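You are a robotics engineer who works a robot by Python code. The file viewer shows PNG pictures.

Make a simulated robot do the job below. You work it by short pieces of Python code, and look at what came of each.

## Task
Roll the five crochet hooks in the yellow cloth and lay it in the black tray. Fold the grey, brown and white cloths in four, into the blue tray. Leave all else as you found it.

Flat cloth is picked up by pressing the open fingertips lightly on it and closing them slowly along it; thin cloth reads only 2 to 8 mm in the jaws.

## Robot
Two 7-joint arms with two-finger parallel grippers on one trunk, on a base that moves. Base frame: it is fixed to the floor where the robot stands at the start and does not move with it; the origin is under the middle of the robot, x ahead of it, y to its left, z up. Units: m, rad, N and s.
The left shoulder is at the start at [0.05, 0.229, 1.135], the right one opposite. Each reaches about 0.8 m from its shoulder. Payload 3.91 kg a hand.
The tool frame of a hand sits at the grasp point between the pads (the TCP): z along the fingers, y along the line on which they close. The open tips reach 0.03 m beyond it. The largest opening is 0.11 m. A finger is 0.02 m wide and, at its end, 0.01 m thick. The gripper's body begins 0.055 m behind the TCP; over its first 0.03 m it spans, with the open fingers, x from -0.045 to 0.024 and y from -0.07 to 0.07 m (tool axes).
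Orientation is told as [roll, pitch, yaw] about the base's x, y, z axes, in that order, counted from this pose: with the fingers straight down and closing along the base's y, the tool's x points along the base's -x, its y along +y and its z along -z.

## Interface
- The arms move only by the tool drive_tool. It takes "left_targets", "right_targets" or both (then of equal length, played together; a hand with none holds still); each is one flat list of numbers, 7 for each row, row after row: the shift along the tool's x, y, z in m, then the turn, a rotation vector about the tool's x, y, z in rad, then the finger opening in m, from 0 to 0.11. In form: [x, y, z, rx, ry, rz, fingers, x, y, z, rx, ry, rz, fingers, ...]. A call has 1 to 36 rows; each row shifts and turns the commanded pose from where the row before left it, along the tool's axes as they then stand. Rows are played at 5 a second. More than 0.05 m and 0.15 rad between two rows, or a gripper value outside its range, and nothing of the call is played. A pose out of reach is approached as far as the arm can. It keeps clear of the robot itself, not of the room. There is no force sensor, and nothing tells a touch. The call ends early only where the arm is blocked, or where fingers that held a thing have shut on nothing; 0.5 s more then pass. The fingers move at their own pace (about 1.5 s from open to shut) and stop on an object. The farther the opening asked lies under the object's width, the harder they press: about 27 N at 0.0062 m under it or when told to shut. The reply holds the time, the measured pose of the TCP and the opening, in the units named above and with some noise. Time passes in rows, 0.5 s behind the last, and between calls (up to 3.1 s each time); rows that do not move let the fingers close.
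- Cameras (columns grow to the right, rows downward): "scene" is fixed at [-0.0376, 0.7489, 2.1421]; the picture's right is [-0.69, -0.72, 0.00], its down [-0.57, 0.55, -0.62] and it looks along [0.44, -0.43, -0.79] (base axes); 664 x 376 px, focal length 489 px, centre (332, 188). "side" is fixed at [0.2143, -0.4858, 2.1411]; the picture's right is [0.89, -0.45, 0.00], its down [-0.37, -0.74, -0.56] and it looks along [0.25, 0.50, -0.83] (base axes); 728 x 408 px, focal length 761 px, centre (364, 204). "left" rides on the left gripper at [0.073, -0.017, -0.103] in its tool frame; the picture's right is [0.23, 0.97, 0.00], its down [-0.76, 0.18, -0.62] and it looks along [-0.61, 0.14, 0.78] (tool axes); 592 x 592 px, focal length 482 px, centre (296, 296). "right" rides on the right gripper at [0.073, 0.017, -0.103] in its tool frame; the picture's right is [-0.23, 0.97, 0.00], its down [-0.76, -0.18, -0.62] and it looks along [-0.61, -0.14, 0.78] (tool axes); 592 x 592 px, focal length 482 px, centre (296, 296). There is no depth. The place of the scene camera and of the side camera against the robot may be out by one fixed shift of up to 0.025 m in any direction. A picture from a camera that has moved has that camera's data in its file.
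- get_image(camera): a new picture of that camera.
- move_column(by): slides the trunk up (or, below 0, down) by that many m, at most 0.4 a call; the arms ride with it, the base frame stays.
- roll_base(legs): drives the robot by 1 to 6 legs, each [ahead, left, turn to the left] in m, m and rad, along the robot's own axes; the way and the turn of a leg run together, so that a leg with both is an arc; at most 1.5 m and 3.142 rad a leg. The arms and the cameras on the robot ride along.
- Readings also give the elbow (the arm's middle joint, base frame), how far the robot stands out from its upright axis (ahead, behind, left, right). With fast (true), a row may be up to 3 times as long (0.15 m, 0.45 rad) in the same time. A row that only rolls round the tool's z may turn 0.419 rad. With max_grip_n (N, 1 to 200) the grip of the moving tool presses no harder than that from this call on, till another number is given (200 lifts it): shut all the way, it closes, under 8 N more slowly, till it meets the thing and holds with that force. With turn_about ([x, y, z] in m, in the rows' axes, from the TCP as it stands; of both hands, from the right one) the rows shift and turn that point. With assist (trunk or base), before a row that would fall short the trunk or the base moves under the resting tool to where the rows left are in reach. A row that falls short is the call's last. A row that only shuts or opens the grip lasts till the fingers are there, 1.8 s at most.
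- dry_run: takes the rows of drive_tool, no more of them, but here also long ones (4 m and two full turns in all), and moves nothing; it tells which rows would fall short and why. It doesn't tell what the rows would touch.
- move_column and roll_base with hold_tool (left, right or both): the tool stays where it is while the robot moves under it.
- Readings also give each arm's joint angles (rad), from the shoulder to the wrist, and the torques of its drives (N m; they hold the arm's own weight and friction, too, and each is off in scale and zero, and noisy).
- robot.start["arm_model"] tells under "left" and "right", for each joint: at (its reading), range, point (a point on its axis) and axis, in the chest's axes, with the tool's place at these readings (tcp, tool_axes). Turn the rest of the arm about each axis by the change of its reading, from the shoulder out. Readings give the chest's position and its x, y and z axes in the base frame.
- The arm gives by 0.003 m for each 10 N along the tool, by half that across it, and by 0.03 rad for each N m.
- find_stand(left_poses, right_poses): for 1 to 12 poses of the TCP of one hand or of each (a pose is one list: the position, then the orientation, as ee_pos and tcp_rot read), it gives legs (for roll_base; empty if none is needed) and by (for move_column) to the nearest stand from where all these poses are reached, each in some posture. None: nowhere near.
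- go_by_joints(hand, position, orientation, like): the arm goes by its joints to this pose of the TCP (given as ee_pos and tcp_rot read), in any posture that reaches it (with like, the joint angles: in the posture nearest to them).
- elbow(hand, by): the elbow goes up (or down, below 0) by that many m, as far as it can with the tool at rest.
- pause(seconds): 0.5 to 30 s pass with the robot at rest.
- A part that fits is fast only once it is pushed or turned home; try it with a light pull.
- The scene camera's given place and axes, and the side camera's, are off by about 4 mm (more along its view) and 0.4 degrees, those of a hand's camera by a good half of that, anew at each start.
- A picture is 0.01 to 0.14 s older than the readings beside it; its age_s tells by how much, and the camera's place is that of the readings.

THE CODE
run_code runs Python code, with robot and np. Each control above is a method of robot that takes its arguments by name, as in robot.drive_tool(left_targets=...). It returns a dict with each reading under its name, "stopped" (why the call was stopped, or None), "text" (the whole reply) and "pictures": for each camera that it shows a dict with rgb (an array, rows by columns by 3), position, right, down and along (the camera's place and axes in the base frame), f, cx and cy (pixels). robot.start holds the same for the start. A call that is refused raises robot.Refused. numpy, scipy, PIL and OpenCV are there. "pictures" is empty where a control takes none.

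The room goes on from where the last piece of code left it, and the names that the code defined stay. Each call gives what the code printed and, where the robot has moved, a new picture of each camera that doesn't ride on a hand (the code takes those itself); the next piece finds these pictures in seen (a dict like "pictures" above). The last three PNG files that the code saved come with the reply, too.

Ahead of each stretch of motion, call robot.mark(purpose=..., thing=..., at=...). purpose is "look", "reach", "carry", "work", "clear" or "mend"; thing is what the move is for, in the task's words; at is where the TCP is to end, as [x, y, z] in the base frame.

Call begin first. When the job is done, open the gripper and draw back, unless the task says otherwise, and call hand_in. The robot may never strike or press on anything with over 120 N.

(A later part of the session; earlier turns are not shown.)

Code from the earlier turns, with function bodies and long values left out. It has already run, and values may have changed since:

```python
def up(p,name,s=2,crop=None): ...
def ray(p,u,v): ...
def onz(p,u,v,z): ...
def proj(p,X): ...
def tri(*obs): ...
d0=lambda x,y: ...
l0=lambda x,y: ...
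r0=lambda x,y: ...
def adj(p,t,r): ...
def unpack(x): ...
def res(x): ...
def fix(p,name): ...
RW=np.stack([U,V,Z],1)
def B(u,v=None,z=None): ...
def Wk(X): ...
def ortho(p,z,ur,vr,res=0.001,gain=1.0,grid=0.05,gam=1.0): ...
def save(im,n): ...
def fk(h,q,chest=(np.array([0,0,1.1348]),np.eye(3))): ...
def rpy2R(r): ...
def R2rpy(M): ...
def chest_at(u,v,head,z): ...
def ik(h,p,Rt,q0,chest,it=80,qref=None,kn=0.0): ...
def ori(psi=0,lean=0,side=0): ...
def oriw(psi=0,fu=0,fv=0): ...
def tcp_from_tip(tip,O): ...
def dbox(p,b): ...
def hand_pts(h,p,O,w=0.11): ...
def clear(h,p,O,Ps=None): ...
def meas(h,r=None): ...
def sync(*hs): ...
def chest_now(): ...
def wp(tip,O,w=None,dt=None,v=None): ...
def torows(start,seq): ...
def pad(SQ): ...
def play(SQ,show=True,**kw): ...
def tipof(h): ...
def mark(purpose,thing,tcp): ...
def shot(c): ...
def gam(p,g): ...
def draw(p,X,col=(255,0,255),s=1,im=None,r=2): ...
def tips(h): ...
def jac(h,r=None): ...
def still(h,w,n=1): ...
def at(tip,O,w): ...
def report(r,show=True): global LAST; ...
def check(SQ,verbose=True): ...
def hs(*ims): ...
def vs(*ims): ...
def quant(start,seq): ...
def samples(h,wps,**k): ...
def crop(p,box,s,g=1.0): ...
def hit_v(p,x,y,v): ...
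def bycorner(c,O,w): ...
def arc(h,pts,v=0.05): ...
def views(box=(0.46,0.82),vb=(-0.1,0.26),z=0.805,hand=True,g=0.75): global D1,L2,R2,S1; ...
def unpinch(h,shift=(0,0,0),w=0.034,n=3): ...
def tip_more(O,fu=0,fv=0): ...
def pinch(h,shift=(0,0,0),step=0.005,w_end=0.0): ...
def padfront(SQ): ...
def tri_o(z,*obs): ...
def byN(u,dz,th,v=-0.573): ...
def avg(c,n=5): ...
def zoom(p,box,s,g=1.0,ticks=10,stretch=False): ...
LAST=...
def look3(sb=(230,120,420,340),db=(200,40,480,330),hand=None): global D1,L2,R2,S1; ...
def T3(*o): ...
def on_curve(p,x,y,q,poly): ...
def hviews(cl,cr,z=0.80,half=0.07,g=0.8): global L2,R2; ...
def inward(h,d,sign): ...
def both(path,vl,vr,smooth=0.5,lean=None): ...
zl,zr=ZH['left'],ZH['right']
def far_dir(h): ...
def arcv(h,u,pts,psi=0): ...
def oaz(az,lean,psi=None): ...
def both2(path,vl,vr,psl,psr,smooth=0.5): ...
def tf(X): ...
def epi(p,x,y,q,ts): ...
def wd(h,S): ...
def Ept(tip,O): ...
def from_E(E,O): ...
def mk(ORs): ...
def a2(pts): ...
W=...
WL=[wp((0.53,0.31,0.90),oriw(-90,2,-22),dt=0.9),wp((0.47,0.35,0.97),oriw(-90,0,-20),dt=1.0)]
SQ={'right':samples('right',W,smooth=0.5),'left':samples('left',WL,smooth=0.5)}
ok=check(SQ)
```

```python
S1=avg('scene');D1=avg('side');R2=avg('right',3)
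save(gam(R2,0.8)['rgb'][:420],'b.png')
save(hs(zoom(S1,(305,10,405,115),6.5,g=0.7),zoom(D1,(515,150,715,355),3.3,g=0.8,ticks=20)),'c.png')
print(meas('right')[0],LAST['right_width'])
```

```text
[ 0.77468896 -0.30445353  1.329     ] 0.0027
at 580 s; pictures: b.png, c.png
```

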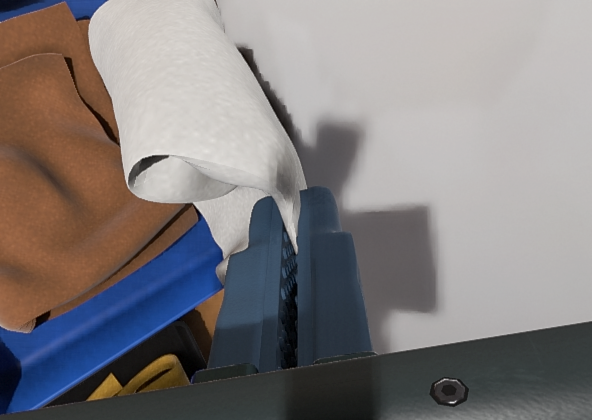

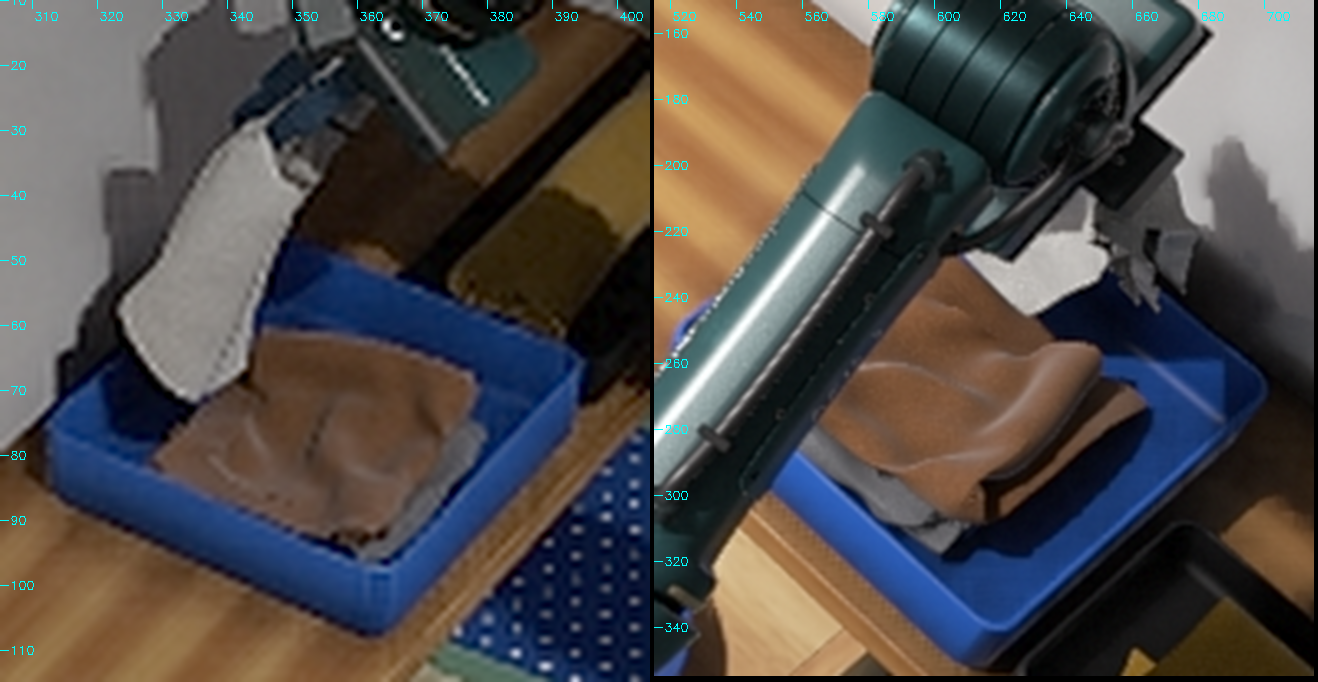

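```python
R2=avg('right',5);S1=avg('scene',8);D1=avg('side',8)
save(hs(zoom(R2,(60,0,340,300),3.2,g=0.9,ticks=20),zoom(S1,(315,15,370,85),13,g=0.6,ticks=5)),'a.png')
save(zoom(D1,(595,190,695,270),10,g=0.6,ticks=10),'b.png')
print('a',epi(S1,334,71.5,R2,np.arange(1.46,1.58,0.015)))
print('b',epi(S1,323.3,57,R2,np.arange(1.46,1.60,0.015)))
print('c',epi(S1,343,67,R2,np.arange(1.44,1.58,0.015)))
print('d',epi(S1,353,39,R2,np.arange(1.40,1.52,0.015)))
print('e',epi(D1,667,243,R2,np.arange(1.10,1.24,0.015)))
print('f',epi(D1,676,238,R2,np.arange(1.10,1.24,0.015)))
```

```text
a [([0.768, -0.207, 1.232], [-20.7, -110.3]), ([0.775, -0.217, 1.223], [14.8, -67.1]), ([0.781, -0.227, 1.214], [43.8, -31.8]), ([0.788, -0.236, 1.204], [68.0, -2.5]), ([0.794, -0.246, 1.195], [88.4, 22.3]), ([0.801, -0.256, 1.186], [105.8, 43.6]), ([0.807, -0.266, 1.176], [121.0, 62.0]), ([0.814, -0.275, 1.167], [134.2, 78.0]), ([0.82, -0.285, 1.158], [145.8, 92.2])]
b [([0.808, -0.21, 1.265], [157.6, -147.8]), ([0.815, -0.22, 1.256], [177.3, -99.8]), ([0.822, -0.23, 1.247], [193.4, -60.8]), ([0.828, -0.24, 1.238], [206.7, -28.4]), ([0.835, -0.25, 1.229], [217.9, -1.2]), ([0.842, -0.26, 1.22], [227.4, 22.0]), ([0.849, -0.269, 1.211], [235.6, 42.0]), ([0.856, -0.279, 1.202], [242.8, 59.5]), ([0.863, -0.289, 1.192], [249.1, 74.9]), ([0.87, -0.299, 1.183], [254.8, 88.5])]
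c [([0.743, -0.214, 1.255], [-96.7, -68.9]), ([0.749, -0.224, 1.246], [-46.3, -22.3]), ([0.755, -0.234, 1.236], [-6.6, 14.6]), ([0.761, -0.244, 1.227], [25.6, 44.4]), ([0.768, -0.254, 1.218], [52.1, 69.0]), ([0.774, -0.264, 1.209], [74.4, 89.7]), ([0.78, -0.274, 1.199], [93.4, 107.3]), ([0.786, -0.284, 1.19], [109.8, 122.5]), ([0.793, -0.294, 1.181], [124.0, 135.7]), ([0.799, -0.304, 1.172], [136.5, 147.3])]
d [([0.728, -0.239, 1.34], [-41.9, 87.3]), ([0.734, -0.25, 1.331], [33.2, 137.6]), ([0.74, -0.26, 1.323], [84.1, 171.6]), ([0.746, -0.271, 1.314], [120.8, 196.2]), ([0.753, -0.281, 1.305], [148.5, 214.8]), ([0.759, -0.292, 1.297], [170.3, 229.3]), ([0.765, -0.302, 1.288], [187.7, 241.0]), ([0.772, -0.313, 1.28], [202.1, 250.6]), ([0.778, -0.323, 1.271], [214.0, 258.6])]
e [([0.774, -0.364, 1.272], [238.6, 343.3]), ([0.783, -0.362, 1.26], [238.7, 317.0]), ([0.792, -0.36, 1.248], [238.7, 293.1]), ([0.801, -0.358, 1.237], [238.8, 271.4]), ([0.809, -0.356, 1.225], [238.8, 251.5]), ([0.818, -0.354, 1.213], [238.8, 233.3]), ([0.827, -0.352, 1.201], [238.9, 216.5]), ([0.836, -0.35, 1.189], [238.9, 201.0]), ([0.845, -0.348, 1.177], [238.9, 186.6]), ([0.854, -0.346, 1.165], [238.9, 173.3])]
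f [([0.784, -0.368, 1.279], [269.8, 343.4]), ([0.793, -0.366, 1.268], [268.7, 317.2]), ([0.802, -0.364, 1.256], [267.7, 293.5]), ([0.811, -0.362, 1.244], [266.8, 272.0]), ([0.82, -0.36, 1.232], [266.0, 252.2]), ([0.829, -0.358, 1.22], [265.3, 234.1]), ([0.838, -0.356, 1.209], [264.6, 217.4]), ([0.847, -0.354, 1.197], [264.0, 202.0]), ([0.857, -0.352, 1.185], [263.4, 187.7]), ([0.866, -0.35, 1.173], [262.8, 174.4])]
at 580 s; pictures: a.png, b.png
```

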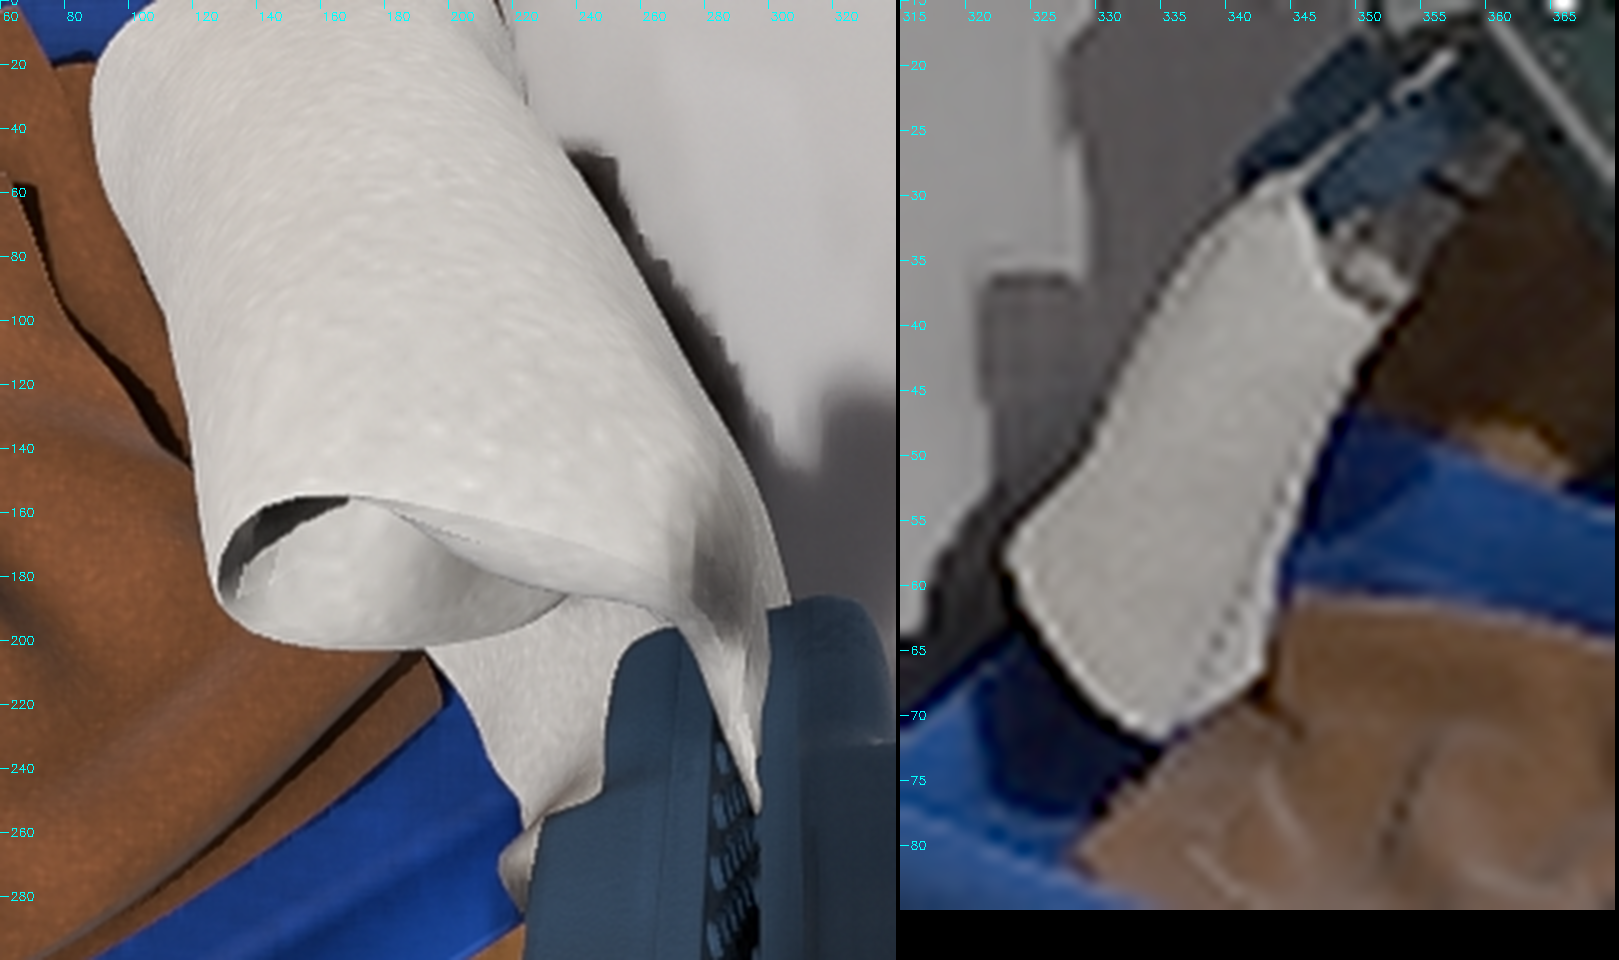

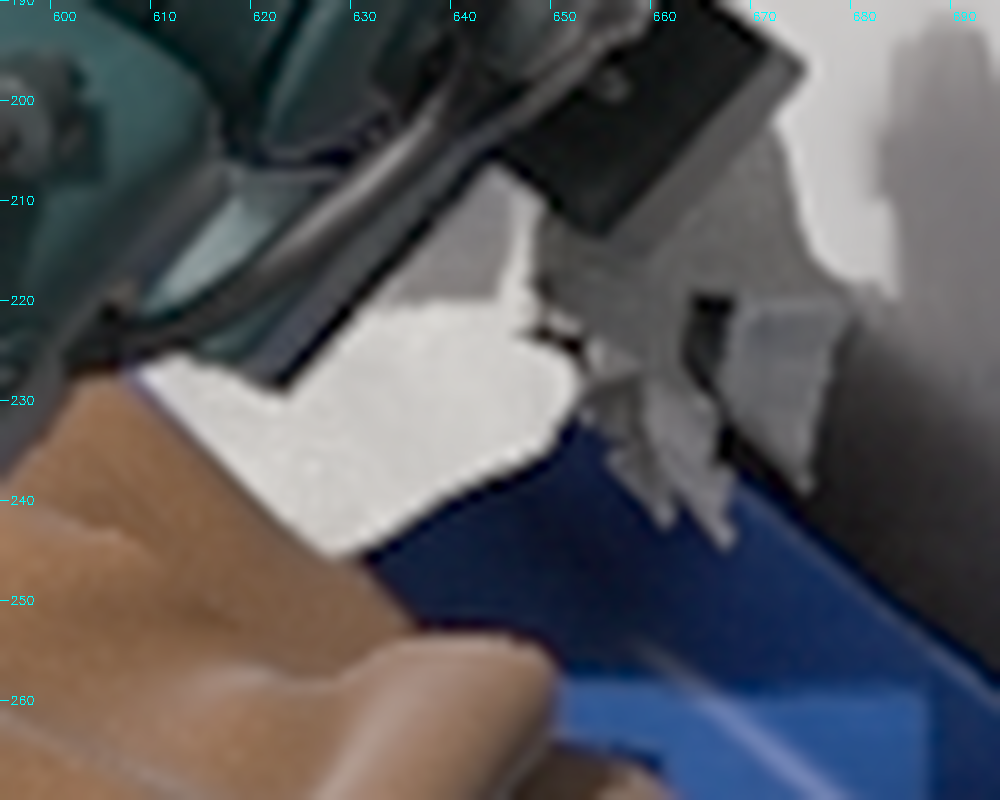

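```python
print('side corner vs scene c',T3((D1,628.5,245.8),(S1,343,67)))
print('side corner vs scene a',T3((D1,628.5,245.8),(S1,334,71.5)))
print(epi(D1,628.5,245.8,S1,np.arange(1.14,1.27,0.015)))
print(epi(D1,628.5,245.8,R2,np.arange(1.14,1.27,0.015)))
print(epi(D1,608,227,S1,np.arange(1.14,1.27,0.015)))
print(epi(D1,652,229,R2,np.arange(1.06,1.27,0.02)))
print(epi(R2,128,185,S1,np.arange(0.11,0.22,0.01)))
print(epi(R2,128,185,D1,np.arange(0.11,0.22,0.01)))
```

```text
side corner vs scene c (array([ 0.8046, -0.312 ,  1.165 ]), [0.0009, 0.0009])
side corner vs scene a (array([ 0.8304, -0.3054,  1.136 ]), [0.0037, 0.0037])
[([0.765, -0.324, 1.223], [356.3, 53.8]), ([0.773, -0.322, 1.211], [353.4, 56.5]), ([0.782, -0.319, 1.199], [350.5, 59.2]), ([0.79, -0.316, 1.187], [347.6, 61.9]), ([0.799, -0.314, 1.175], [344.8, 64.6]), ([0.807, -0.311, 1.163], [342.1, 67.2]), ([0.816, -0.309, 1.151], [339.3, 69.7]), ([0.824, -0.306, 1.139], [336.6, 72.3]), ([0.833, -0.304, 1.126], [334.0, 74.8])]
[([0.765, -0.324, 1.223], [133.4, 240.9]), ([0.773, -0.322, 1.211], [137.0, 219.7]), ([0.782, -0.319, 1.199], [140.4, 200.3]), ([0.79, -0.316, 1.187], [143.4, 182.6]), ([0.799, -0.314, 1.175], [146.2, 166.3]), ([0.807, -0.311, 1.163], [148.7, 151.3]), ([0.816, -0.309, 1.151], [151.1, 137.4]), ([0.824, -0.306, 1.139], [153.3, 124.6]), ([0.833, -0.304, 1.126], [155.3, 112.6])]
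[([0.762, -0.287, 1.23], [350.6, 58.7]), ([0.77, -0.284, 1.218], [347.5, 61.5]), ([0.779, -0.281, 1.206], [344.6, 64.3]), ([0.787, -0.278, 1.194], [341.6, 67.1]), ([0.796, -0.275, 1.182], [338.7, 69.8]), ([0.804, -0.272, 1.17], [335.9, 72.5]), ([0.813, -0.269, 1.158], [333.0, 75.1]), ([0.821, -0.266, 1.146], [330.3, 77.7]), ([0.83, -0.263, 1.134], [327.5, 80.3])]
[([0.749, -0.345, 1.308], [220.6, 391.4]), ([0.761, -0.341, 1.292], [221.8, 342.7]), ([0.773, -0.338, 1.276], [222.9, 301.2]), ([0.785, -0.335, 1.261], [223.8, 265.5]), ([0.797, -0.332, 1.245], [224.5, 234.3]), ([0.808, -0.328, 1.229], [225.2, 207.0]), ([0.82, -0.325, 1.213], [225.8, 182.8]), ([0.832, -0.322, 1.198], [226.4, 161.2]), ([0.844, -0.319, 1.182], [226.8, 141.9]), ([0.856, -0.316, 1.166], [227.3, 124.4]), ([0.868, -0.312, 1.15], [227.7, 108.6])]
[([0.748, -0.267, 1.319], [352.1, 37.9]), ([0.75, -0.271, 1.31], [351.9, 39.8]), ([0.752, -0.274, 1.301], [351.7, 41.7]), ([0.755, -0.277, 1.292], [351.5, 43.5]), ([0.757, -0.28, 1.283], [351.3, 45.4]), ([0.76, -0.284, 1.273], [351.1, 47.2]), ([0.762, -0.287, 1.264], [350.9, 49.0]), ([0.765, -0.29, 1.255], [350.7, 50.7]), ([0.767, -0.293, 1.246], [350.5, 52.5]), ([0.769, -0.297, 1.237], [350.3, 54.2]), ([0.772, -0.3, 1.228], [350.1, 55.9])]
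[([0.748, -0.267, 1.319], [607.6, 187.3]), ([0.75, -0.271, 1.31], [608.8, 191.9]), ([0.752, -0.274, 1.301], [610.0, 196.4]), ([0.755, -0.277, 1.292], [611.2, 200.8]), ([0.757, -0.28, 1.283], [612.4, 205.2]), ([0.76, -0.284, 1.273], [613.6, 209.5]), ([0.762, -0.287, 1.264], [614.8, 213.7]), ([0.765, -0.29, 1.255], [615.9, 217.9]), ([0.767, -0.293, 1.246], [617.0, 222.1]), ([0.769, -0.297, 1.237], [618.1, 226.2]), ([0.772, -0.3, 1.228], [619.2, 230.2])]
at 580 s; pictures: none, as the robot has not moved
```

```python
W=[wp((0.79,-0.306,1.35),oriw(-90,49,0),dt=0.8),
   wp((0.755,-0.31,1.395),oriw(-90,55,0),dt=0.8),
   wp((0.66,-0.30,1.415),oriw(-86,52,0),dt=0.9),
   wp((0.575,-0.24,1.385),oriw(-62,40,0),dt=1.0),
   wp((0.55,-0.16,1.30),oriw(-18,24,2),dt=1.4),
   wp((0.545,-0.10,1.21),oriw(30,10,6),dt=1.5),
   wp((0.55,-0.05,1.14),oriw(80,2,10),dt=1.5)]
WL=[wp((0.50,0.28,0.99),oriw(-86,5,-42),0.06,dt=1.2),wp((0.535,0.17,1.03),oaz(-82,62),0.05,dt=1.3)]
SQ={'right':samples('right',W,smooth=0.5),'left':samples('left',WL,smooth=0.5,delay=5.2)}
ok=check(SQ);print(ok,wd('right',SQ['right']),wd('left',SQ['left']))
```

```text
right 42 rows; step [0.022 0.116] ikerr 0.0002 clear ('wall', 0.098, 0) q [ 2.23  0.71 -1.67  1.8   2.18 -1.6  -0.27]
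left 42 rows; step [0.017 0.066] ikerr 0.0002 clear ('shelf', 0.058, 40) q [ 1.56  1.28 -1.57  2.21  2.3  -0.68 -0.86]
hands apart (0.255, 41) | every row is in reach
True [0.581, 0.575, 0.565, 0.549, 0.527, 0.505, 0.483, 0.466, 0.45, 0.436, 0.426, 0.419, 0.412, 0.41] [0.297, 0.297, 0.297, 0.297, 0.297, 0.297, 0.297, 0.297, 0.297, 0.299, 0.304, 0.307, 0.308, 0.31]
at 580 s; pictures: scene, side
```

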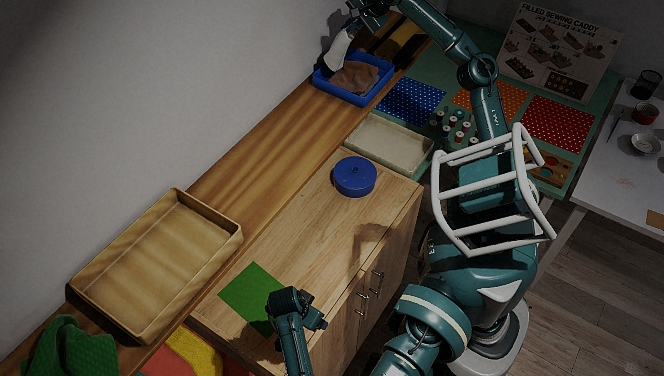

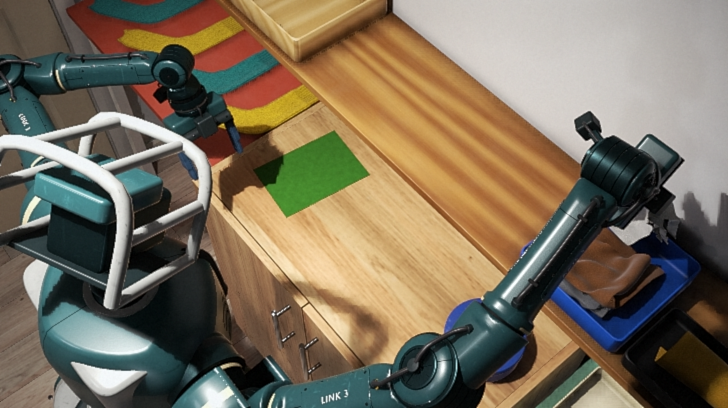

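```python
SQ={'right':samples('right',W[:2],smooth=0.4)}
ok=check(SQ)
if ok:
    mark('mend','white cloth',tcp_from_tip(np.array([0.55,-0.05,1.14]),oriw(80,2,10)))
    r=play(SQ)
    S1=avg('scene');D1=avg('side');R2=avg('right',3)
    save(gam(R2,0.8)['rgb'][:420],'b.png')
    save(hs(zoom(S1,(305,0,405,110),6.5,g=0.7),zoom(D1,(515,130,715,355),3.2,g=0.8,ticks=20)),'c.png')
```

```text
right 10 rows; step [0.014 0.039] ikerr 0.0002 clear ('wall', 0.099, 0) q [ 2.57  0.73 -1.99  0.99  1.82 -1.27  1.78]
hands apart (0.657, 0) | every row is in reach
t 582.0 stopped: None | chest [0.154 0.071 1.134]
  left tip [0.4709 0.3501 0.9697] err [ 0.8  0.1 -0.3] rot 0.005 w 0.0898 elbow [0.24 0.61 1.14] q [ 1.69  1.53 -1.54  2.26  1.93 -1.45 -0.84] tq [5.56, -0.96, 5.32, -0.66] ('shelf', 0.115)
  right tip [ 0.7535 -0.3082  1.3963] err [-1.5  1.8  1.3] rot 0.004 w 0.0027 elbow [ 0.34 -0.35  1.34] q [ 2.58  0.72 -2.    0.98  1.83 -1.27  1.78] tq [10.48, -4.96, 4.88, -3.01] ('wall', 0.167)
at 582 s; pictures: scene, side, b.png, c.png
```

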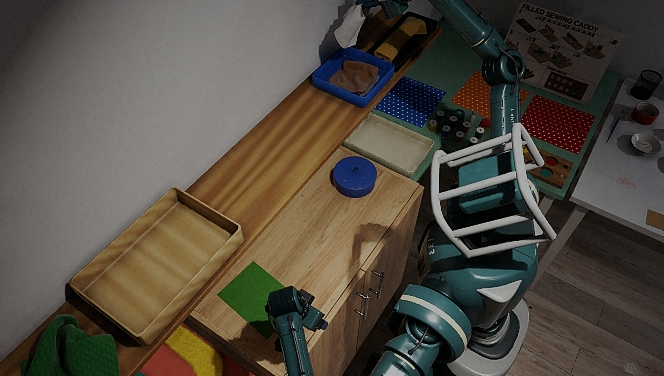

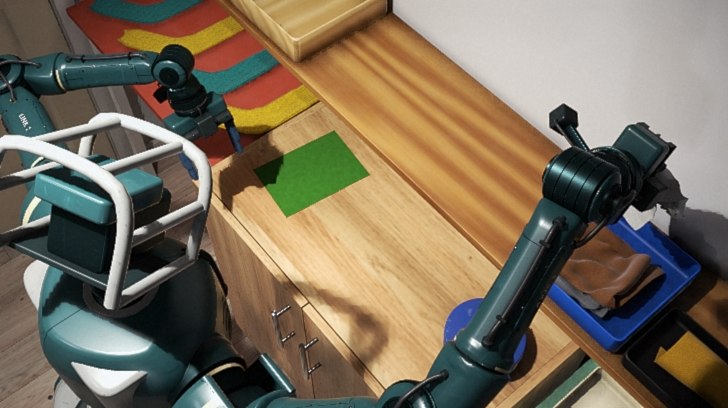

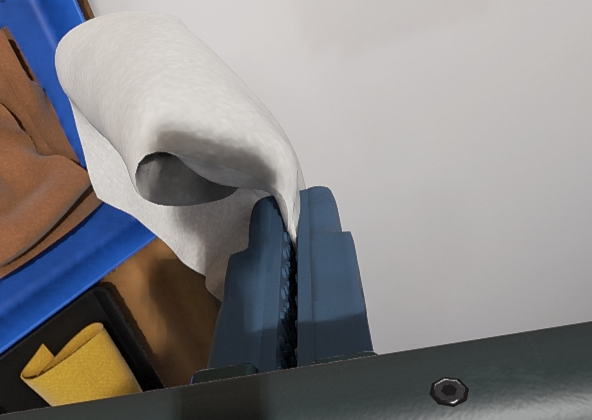

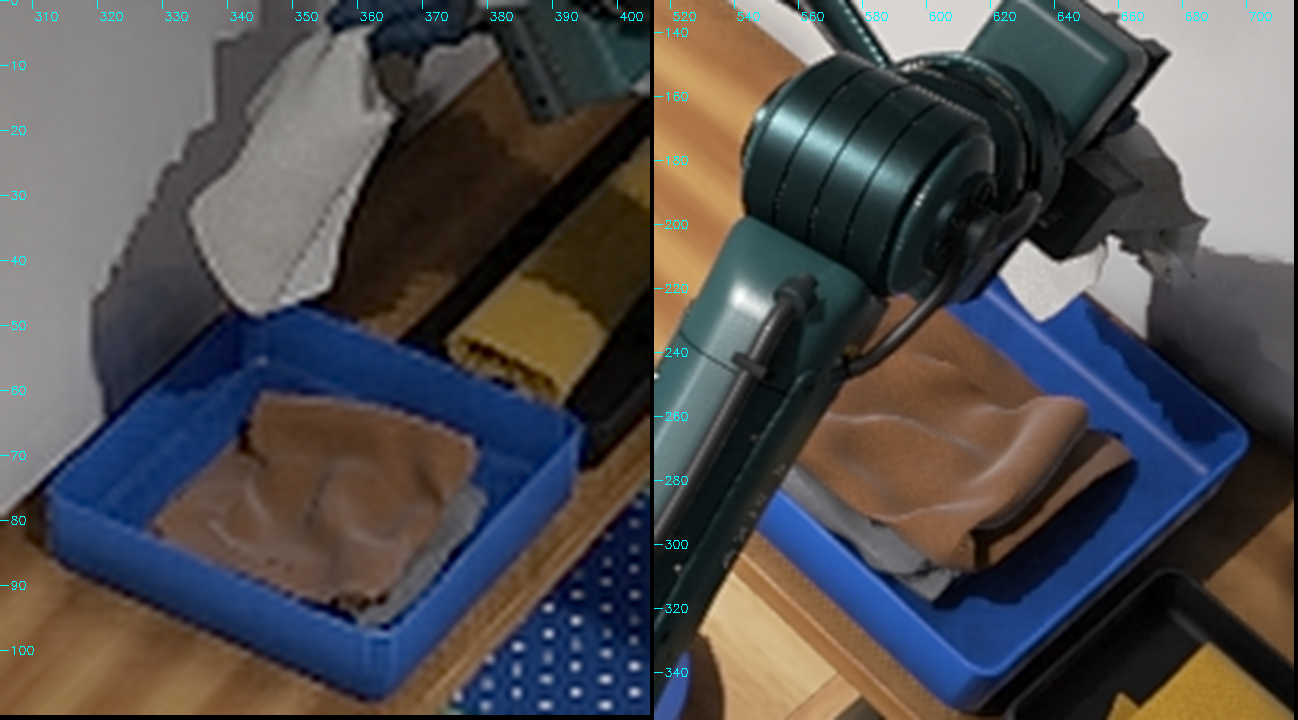

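```python
R2=avg('right',5);S1=avg('scene',8);D1=avg('side',8)
save(hs(zoom(R2,(40,0,340,330),3,g=1.1,ticks=20),zoom(S1,(328,0,385,60),15,g=0.6,ticks=5)),'a.png')
save(zoom(D1,(605,160,700,245),10,g=0.6,ticks=10),'b.png')
tp=meas('right')[0]+0.03*meas('right')[1][:,2]
for nm,obs in (('low corner',((D1,636,230),(S1,356,44.5))),('low corner R',((D1,636,230),(R2,98,197))),('low corner SR',((S1,356,44.5),(R2,98,197)))):
    X,e=T3(*obs);print(nm,X,e,(X-tp).round(3),np.linalg.norm(X-tp).round(3))
print(epi(S1,345,48.5,R2,np.arange(1.38,1.50,0.015)))
print(epi(S1,334,32.5,R2,np.arange(1.38,1.52,0.015)))
print(epi(D1,655,214,R2,np.arange(1.04,1.18,0.015)))
```

```text
low corner [ 0.7667 -0.3216  1.2583] [0.0012, 0.0012] [ 0.013 -0.013 -0.138] 0.139
low corner R [ 0.7656 -0.3221  1.2615] [0.0002, 0.0002] [ 0.012 -0.014 -0.135] 0.136
low corner SR [ 0.7678 -0.3243  1.2553] [0.0005, 0.0005] [ 0.014 -0.016 -0.141] 0.143
[([0.729, -0.202, 1.331], [-103.1, -165.9]), ([0.736, -0.212, 1.322], [-60.1, -102.8]), ([0.742, -0.222, 1.313], [-26.3, -53.1]), ([0.749, -0.233, 1.304], [1.0, -12.9]), ([0.755, -0.243, 1.296], [23.5, 20.2]), ([0.761, -0.253, 1.287], [42.3, 47.9]), ([0.768, -0.263, 1.278], [58.4, 71.5]), ([0.774, -0.274, 1.269], [72.2, 91.8]), ([0.781, -0.284, 1.26], [84.2, 109.5])]
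[([0.768, -0.205, 1.364], [120.7, -202.5]), ([0.774, -0.216, 1.356], [138.4, -137.9]), ([0.781, -0.226, 1.348], [152.5, -86.6]), ([0.788, -0.236, 1.339], [163.9, -44.9]), ([0.795, -0.247, 1.331], [173.4, -10.4]), ([0.802, -0.257, 1.322], [181.3, 18.7]), ([0.809, -0.267, 1.314], [188.2, 43.6]), ([0.815, -0.278, 1.305], [194.0, 65.0]), ([0.822, -0.288, 1.297], [199.2, 83.7]), ([0.829, -0.298, 1.288], [203.7, 100.2])]
[([0.75, -0.338, 1.335], [186.9, 267.6]), ([0.759, -0.336, 1.324], [181.2, 246.2]), ([0.768, -0.333, 1.312], [176.0, 226.7]), ([0.777, -0.331, 1.3], [171.3, 208.9]), ([0.786, -0.328, 1.289], [166.9, 192.7]), ([0.795, -0.325, 1.277], [163.0, 177.7]), ([0.804, -0.323, 1.265], [159.3, 163.9]), ([0.813, -0.32, 1.254], [155.9, 151.1]), ([0.822, -0.318, 1.242], [152.7, 139.3]), ([0.831, -0.315, 1.23], [149.8, 128.3])]
at 582 s; pictures: a.png, b.png
```

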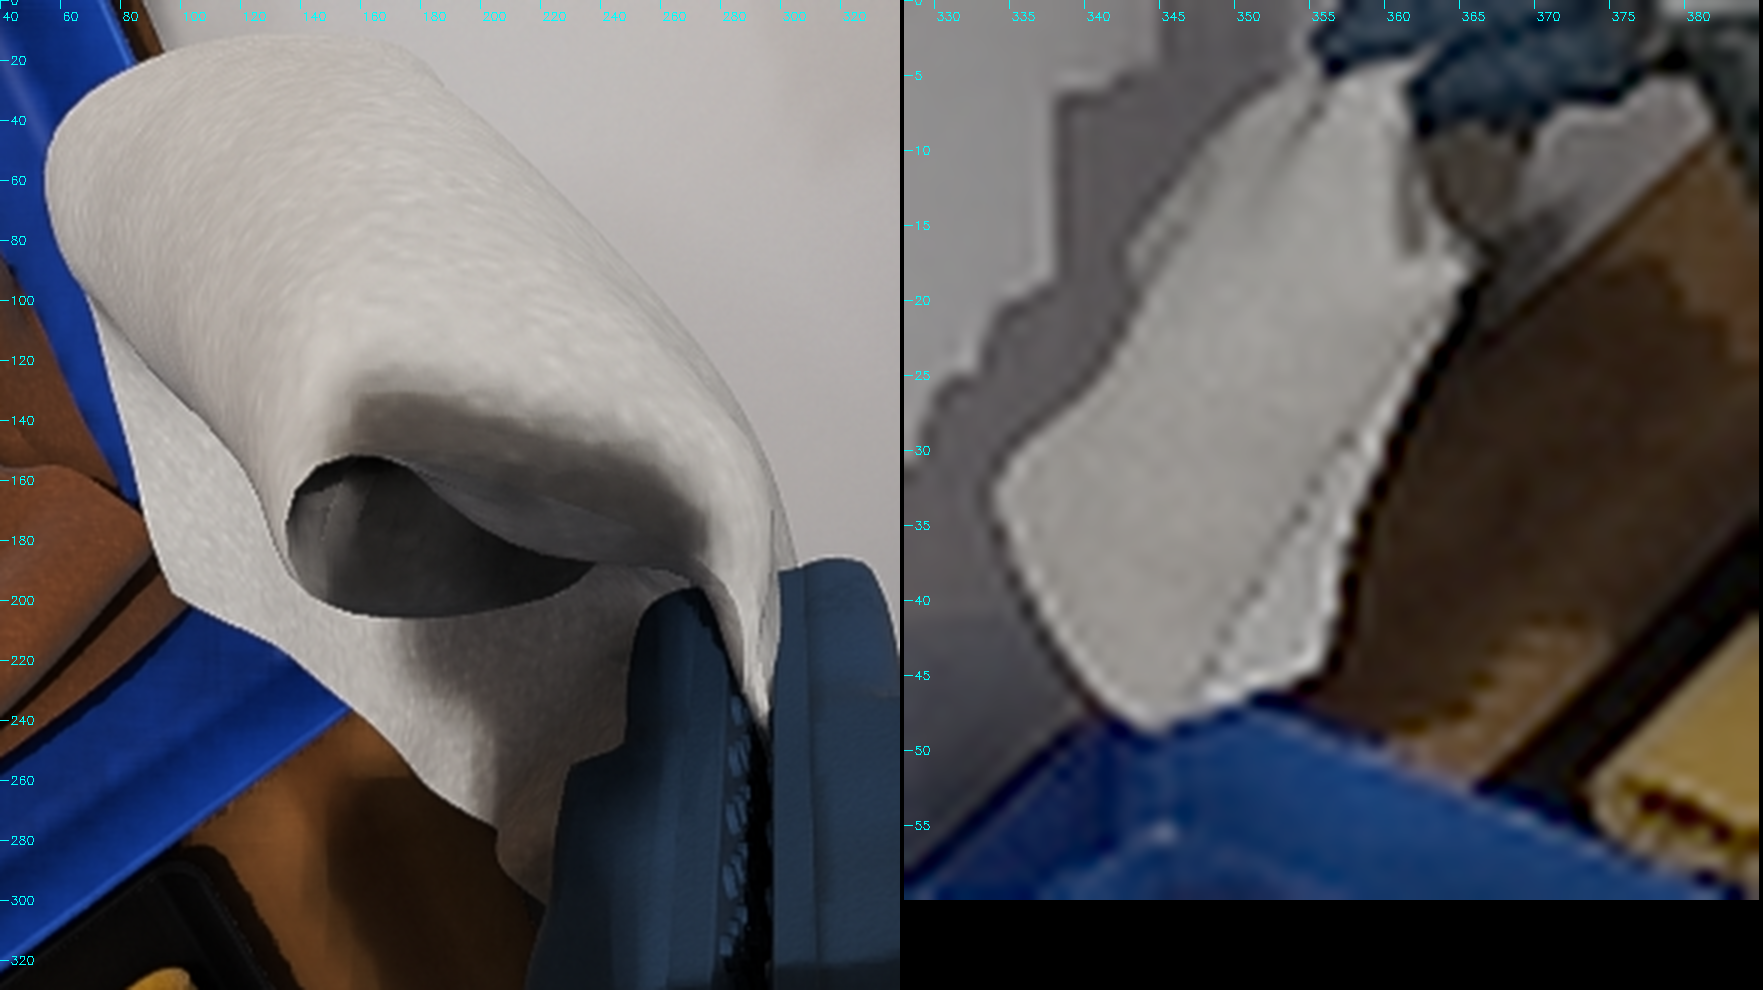

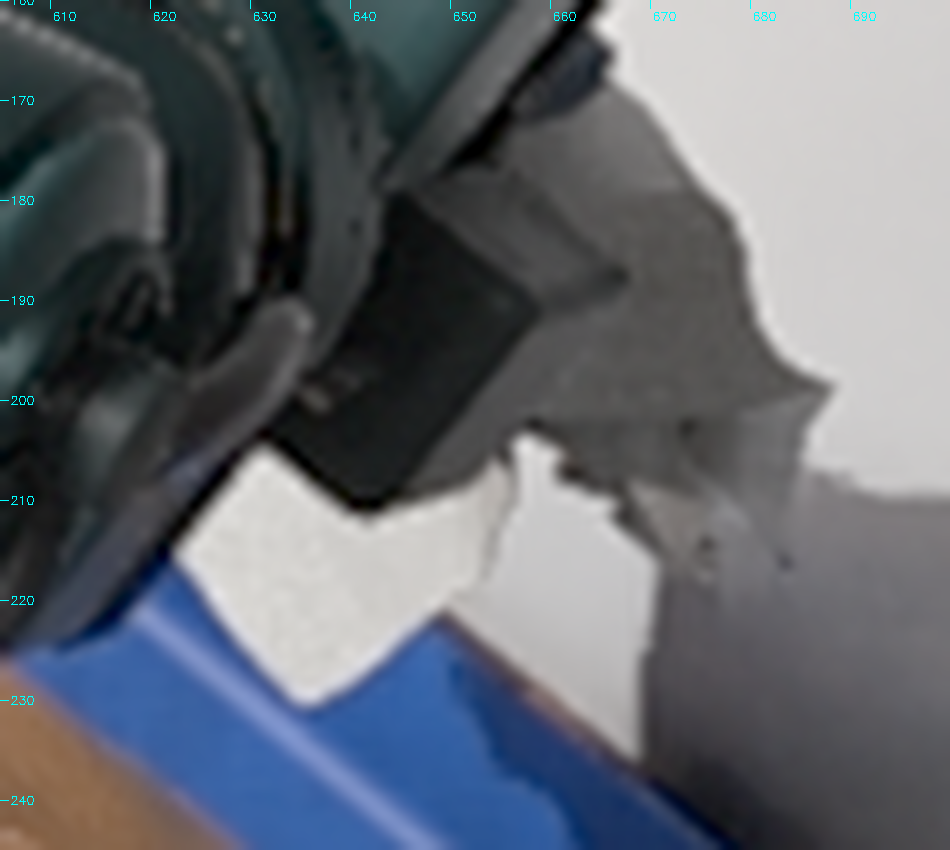

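```python
W=[wp((0.665,-0.29,1.385),oriw(-90,48,0),dt=0.9),
   wp((0.585,-0.22,1.335),oriw(-90,36,0),dt=1.0),
   wp((0.555,-0.12,1.23),oriw(-90,24,1),dt=1.1),
   wp((0.555,-0.02,1.10),oriw(-90,20,2),dt=1.2),
   wp((0.58,0.04,1.0),oriw(-90,26,2),dt=1.0),
   wp((0.612,0.055,zr+0.158),oriw(-90,33,0),dt=0.7)]
SQ={'right':samples('right',W,smooth=0.5)}
ok=check(SQ);print(ok,wd('right',SQ['right']))
print([(round(float((p+0.03*O[:,2])[0]),3),round(float((p+0.03*O[:,2])[2]),3)) for p,O,w in SQ['right'][::2]])
```

```text
right 32 rows; step [0.027 0.042] ikerr 0.0756 clear ('shelf', 0.044, 28) q [ 2.8  -0.38 -2.55  2.03  2.36 -0.14  2.98]
hands apart (0.178, 31) | right hand would fall short: row 29, 30, 31 (row 29: joint 3, 7 at its end (1 is at the shoulder); short by 0.009 m and 0.017 rad; another posture of the arm reaches the last pose; with assist the robot looks for a place from which the rows are in reach)
False [0.554, 0.529, 0.499, 0.466, 0.43, 0.398, 0.368, 0.35, 0.341, 0.346, 0.357]
[(0.75, 1.394), (0.72, 1.391), (0.68, 1.386), (0.645, 1.372), (0.613, 1.352), (0.586, 1.328), (0.573, 1.292), (0.562, 1.254), (0.555, 1.214), (0.555, 1.17), (0.555, 1.127), (0.559, 1.085), (0.569, 1.045), (0.58, 1.007), (0.596, 0.979), (0.61, 0.96)]
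at 582 s; pictures: scene, side
```

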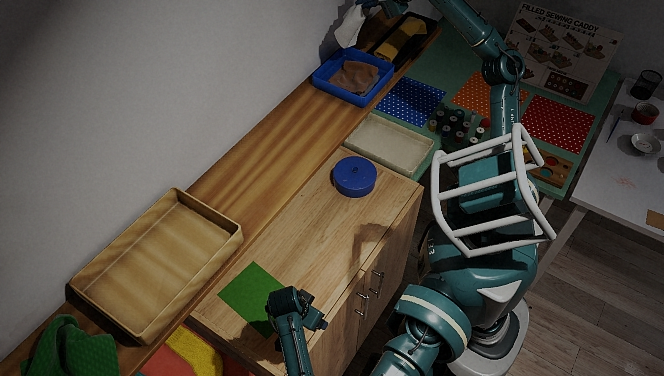

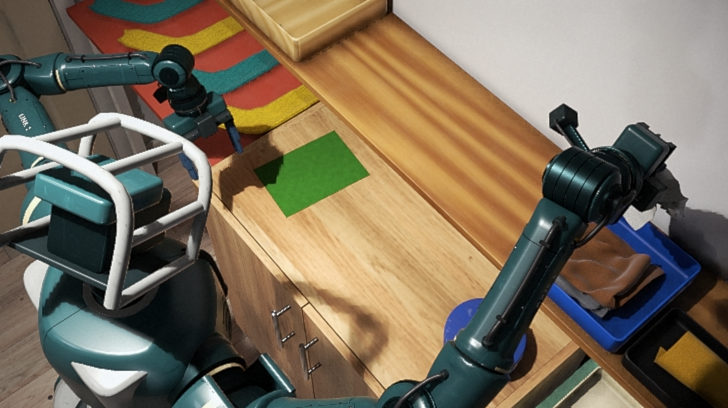

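```python
def laypath(az,end,pts):
    d=np.array([np.cos(np.radians(az)),np.sin(np.radians(az))])
    return [wp((end[0]+s*d[0],end[1]+s*d[1],zr+dz),oaz(az,le,psi=az-90),dt=dt) for s,dz,le,dt in pts]
LP=[(0.095,0.158,33,0.7),(0.082,0.128,38,0.6),(0.058,0.102,41,0.6),(0.028,0.072,42,0.6),(0.008,0.042,40,0.6),(0.0,0.016,32,0.6)]
for az in (30,45,60):
    q=np.array([2.39,0.76,-1.64,1.78,1.99,-1.76,2.63]);print('az',az)
    for k in [wp((0.55,-0.02,1.10),oaz(az,20,psi=az-90))]+laypath(az,(0.535,0.03),LP):
        q,e,Ps=ik('right',B(k['p']),RW@k['O'],q,chest_now(),it=200);print(q.round(2),round(e,4),clear('right',k['p'],k['O'],Ps))
```

```text
az 30
[ 2.17  0.72 -1.63  2.08  1.87 -1.42  2.43] 0.0 ('shelf', 0.093)
[ 1.89  0.43 -1.87  2.03  1.2  -1.04  2.8 ] 0.0 ('shelf', 0.023)
[ 1.82  0.47 -1.94  2.14  0.93 -1.02  2.98] 0.0001 ('shelf', 0.059)
[ 1.59  0.56 -1.85  2.24  0.69 -1.15  2.98] 0.0002 ('shelf', 0.097)
[ 1.42  0.63 -1.82  2.32  0.51 -1.22  2.98] 0.0002 ('cab', 0.095)
[ 1.33  0.65 -1.85  2.33  0.43 -1.22  2.98] 0.0002 ('cab', 0.069)
[ 1.34  0.61 -1.87  2.26  0.59 -1.21  2.93] 0.0 ('cab', 0.058)
az 45
[ 2.11  0.76 -1.58  2.05  1.91 -1.4   2.12] 0.0 ('shelf', 0.091)
[ 1.83  0.47 -1.82  2.03  1.26 -0.96  2.49] 0.0 ('shelf', 0.028)
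[ 1.75  0.53 -1.88  2.13  1.   -0.89  2.64] 0.0001 ('shelf', 0.058)
[ 1.67  0.61 -1.92  2.23  0.77 -0.88  2.74] 0.0001 ('shelf', 0.092)
[ 1.58  0.69 -1.98  2.3   0.58 -0.89  2.8 ] 0.0 ('cab', 0.095)
[ 1.51  0.71 -2.02  2.31  0.5  -0.89  2.8 ] 0.0 ('cab', 0.069)
[ 1.55  0.64 -2.06  2.24  0.67 -0.9   2.75] 0.0 ('cab', 0.058)
az 60
[ 2.06  0.78 -1.54  2.01  1.97 -1.41  1.8 ] 0.0 ('shelf', 0.091)
[ 1.77  0.49 -1.76  2.01  1.38 -0.9   2.15] 0.0 ('shelf', 0.038)
[ 1.69  0.57 -1.82  2.1   1.16 -0.8   2.25] 0.0001 ('shelf', 0.061)
[ 1.61  0.67 -1.86  2.18  0.98 -0.73  2.3 ] 0.0001 ('shelf', 0.089)
[ 1.53  0.77 -1.91  2.24  0.82 -0.69  2.32] 0.0 ('cab', 0.095)
[ 1.48  0.8  -1.95  2.24  0.76 -0.68  2.31] 0.0 ('cab', 0.069)
[ 1.51  0.72 -2.    2.19  0.87 -0.75  2.27] 0.0 ('cab', 0.058)
at 582 s; pictures: none, as the robot has not moved
```

```python
az=58;endp=(0.55,0.03)
LP=[(0.092,0.160,31,0.9),(0.082,0.128,37,0.6),(0.058,0.102,41,0.6),(0.028,0.072,42,0.6),(0.008,0.042,40,0.6),(0.0,0.016,32,0.6)]
LW=laypath(az,endp,LP)
W=[wp((0.665,-0.29,1.385),oriw(-88,48,0),dt=0.9),
   wp((0.585,-0.22,1.335),oriw(-76,36,3),dt=1.0),
   wp((0.555,-0.12,1.23),oriw(-58,22,9),dt=1.1),
   wp((0.55,-0.01,1.11),oriw(-42,15,16),dt=1.2),
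   wp((0.568,0.07,1.01),oriw(-33,16,22),dt=1.0),LW[0]]
SQ={'right':samples('right',W,smooth=0.5)}
ok=check(SQ);print(ok,wd('right',SQ['right']))
if ok:
    mark('mend','white cloth',LW[-1]['p'])
    r=play(SQ)
    S1=avg('scene',4);D1=avg('side',4);R2=avg('right',3);L2=avg('left',3)
    save(hs(gam(L2,0.9)['rgb'],gam(R2,0.9)['rgb'])[:430],'b.png')
    c=proj(S1,B(0.6,0.11,0.88)).astype(int);d=proj(D1,B(0.6,0.11,0.88)).astype(int)
    save(hs(zoom(S1,(c[0]-40,c[1]-40,c[0]+40,c[1]+40),8,g=0.8),zoom(D1,(d[0]-70,max(0,d[1]-70),d[0]+70,d[1]+70),4.5,ticks=20)),'a.png')
```

```text
right 33 rows; step [0.027 0.069] ikerr 0.0002 clear ('shelf', 0.021, 31) q [ 2.09  0.36 -2.1   1.95  1.63 -0.62  2.13]
hands apart (0.208, 32) | every row is in reach
True [0.554, 0.529, 0.5, 0.467, 0.433, 0.402, 0.371, 0.352, 0.343, 0.35, 0.369]
t 589.4 stopped: None | chest [0.154 0.071 1.134]
  left tip [0.4711 0.3502 0.9699] err [ 1.   0.2 -0.1] rot 0.005 w 0.0898 elbow [0.24 0.61 1.14] q [ 1.69  1.53 -1.54  2.26  1.93 -1.45 -0.84] tq [5.54, -1.31, 5.12, -0.75] ('shelf', 0.114)
  right tip [0.5964 0.1085 0.9609] err [-2.3  0.5  1.7] rot 0.001 w 0.0027 elbow [ 0.47 -0.27  1.24] q [ 1.97  0.42 -1.96  1.96  1.54 -0.76  2.15] tq [12.15, -1.12, 6.77, -2.33] ('shelf', 0.023)
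at 590 s; pictures: scene, side, b.png, a.png
```

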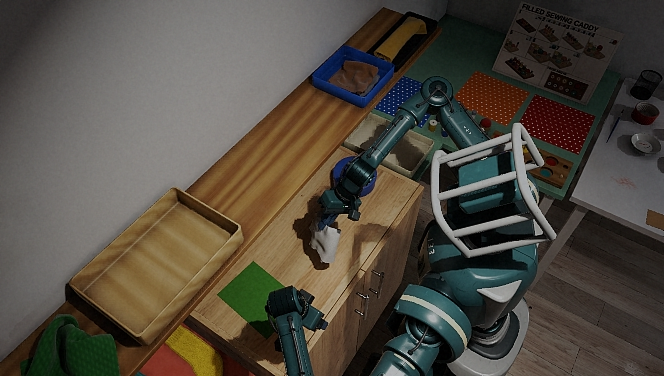

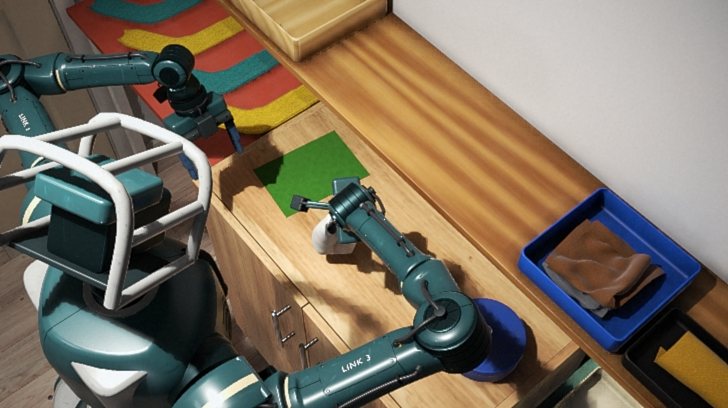

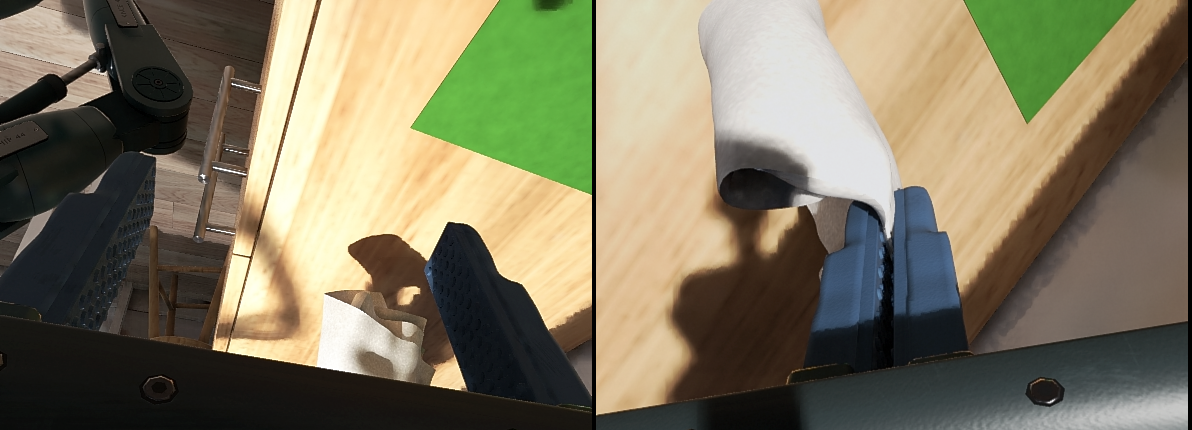

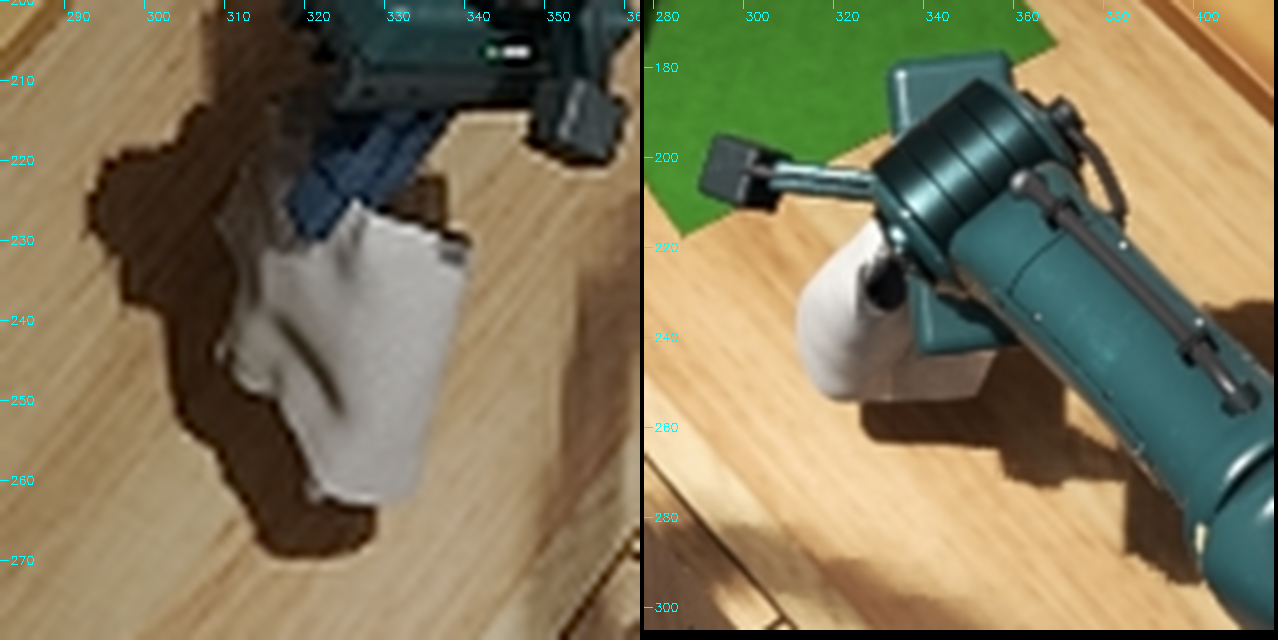

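```python
LP=[(0.080,0.138,35,0.5),(0.060,0.118,39,0.55),(0.036,0.094,42,0.6),(0.010,0.066,42,0.65),(-0.006,0.040,40,0.6)]
SQ={'right':samples('right',laypath(az,endp,LP),smooth=0.4)}
ok=check(SQ);print(ok)
if ok:
    r=play(SQ)
    S1=avg('scene',4);D1=avg('side',4);R2=avg('right',3);L2=avg('left',3)
    save(hs(zoom(L2,(220,180,460,400),2.5,g=1.3,ticks=20),gam(R2,0.9)['rgb'][:430]),'b.png')
    save(hs(ortho(S1,0.805,(0.44,0.68),(-0.06,0.20),0.0004,gam=0.8),ortho(D1,0.805,(0.44,0.68),(-0.06,0.20),0.0004,gam=1.1)),'a.png')
```

```text
right 17 rows; step [0.011 0.027] ikerr 0.0002 clear ('shelf', 0.024, 0) q [ 1.62  0.78 -2.12  2.24  0.68 -0.59  2.46]
hands apart (0.209, 0) | every row is in reach
True
t 594.1 stopped: None | chest [0.154 0.071 1.134]
  left tip [0.4711 0.3501 0.9699] err [ 1.   0.1 -0.1] rot 0.005 w 0.0898 elbow [0.24 0.61 1.14] q [ 1.7   1.53 -1.53  2.26  1.93 -1.45 -0.84] tq [5.44, -1.07, 5.28, -0.62] ('shelf', 0.114)
  right tip [0.5442 0.026  0.8405] err [-2.6  1.   1.2] rot 0.005 w 0.0027 elbow [ 0.43 -0.37  1.13] q [ 1.61  0.79 -2.11  2.25  0.68 -0.6   2.46] tq [10.11, -0.29, 6.15, 0.54] ('cab', 0.068)
at 594 s; pictures: scene, side, b.png, a.png
```

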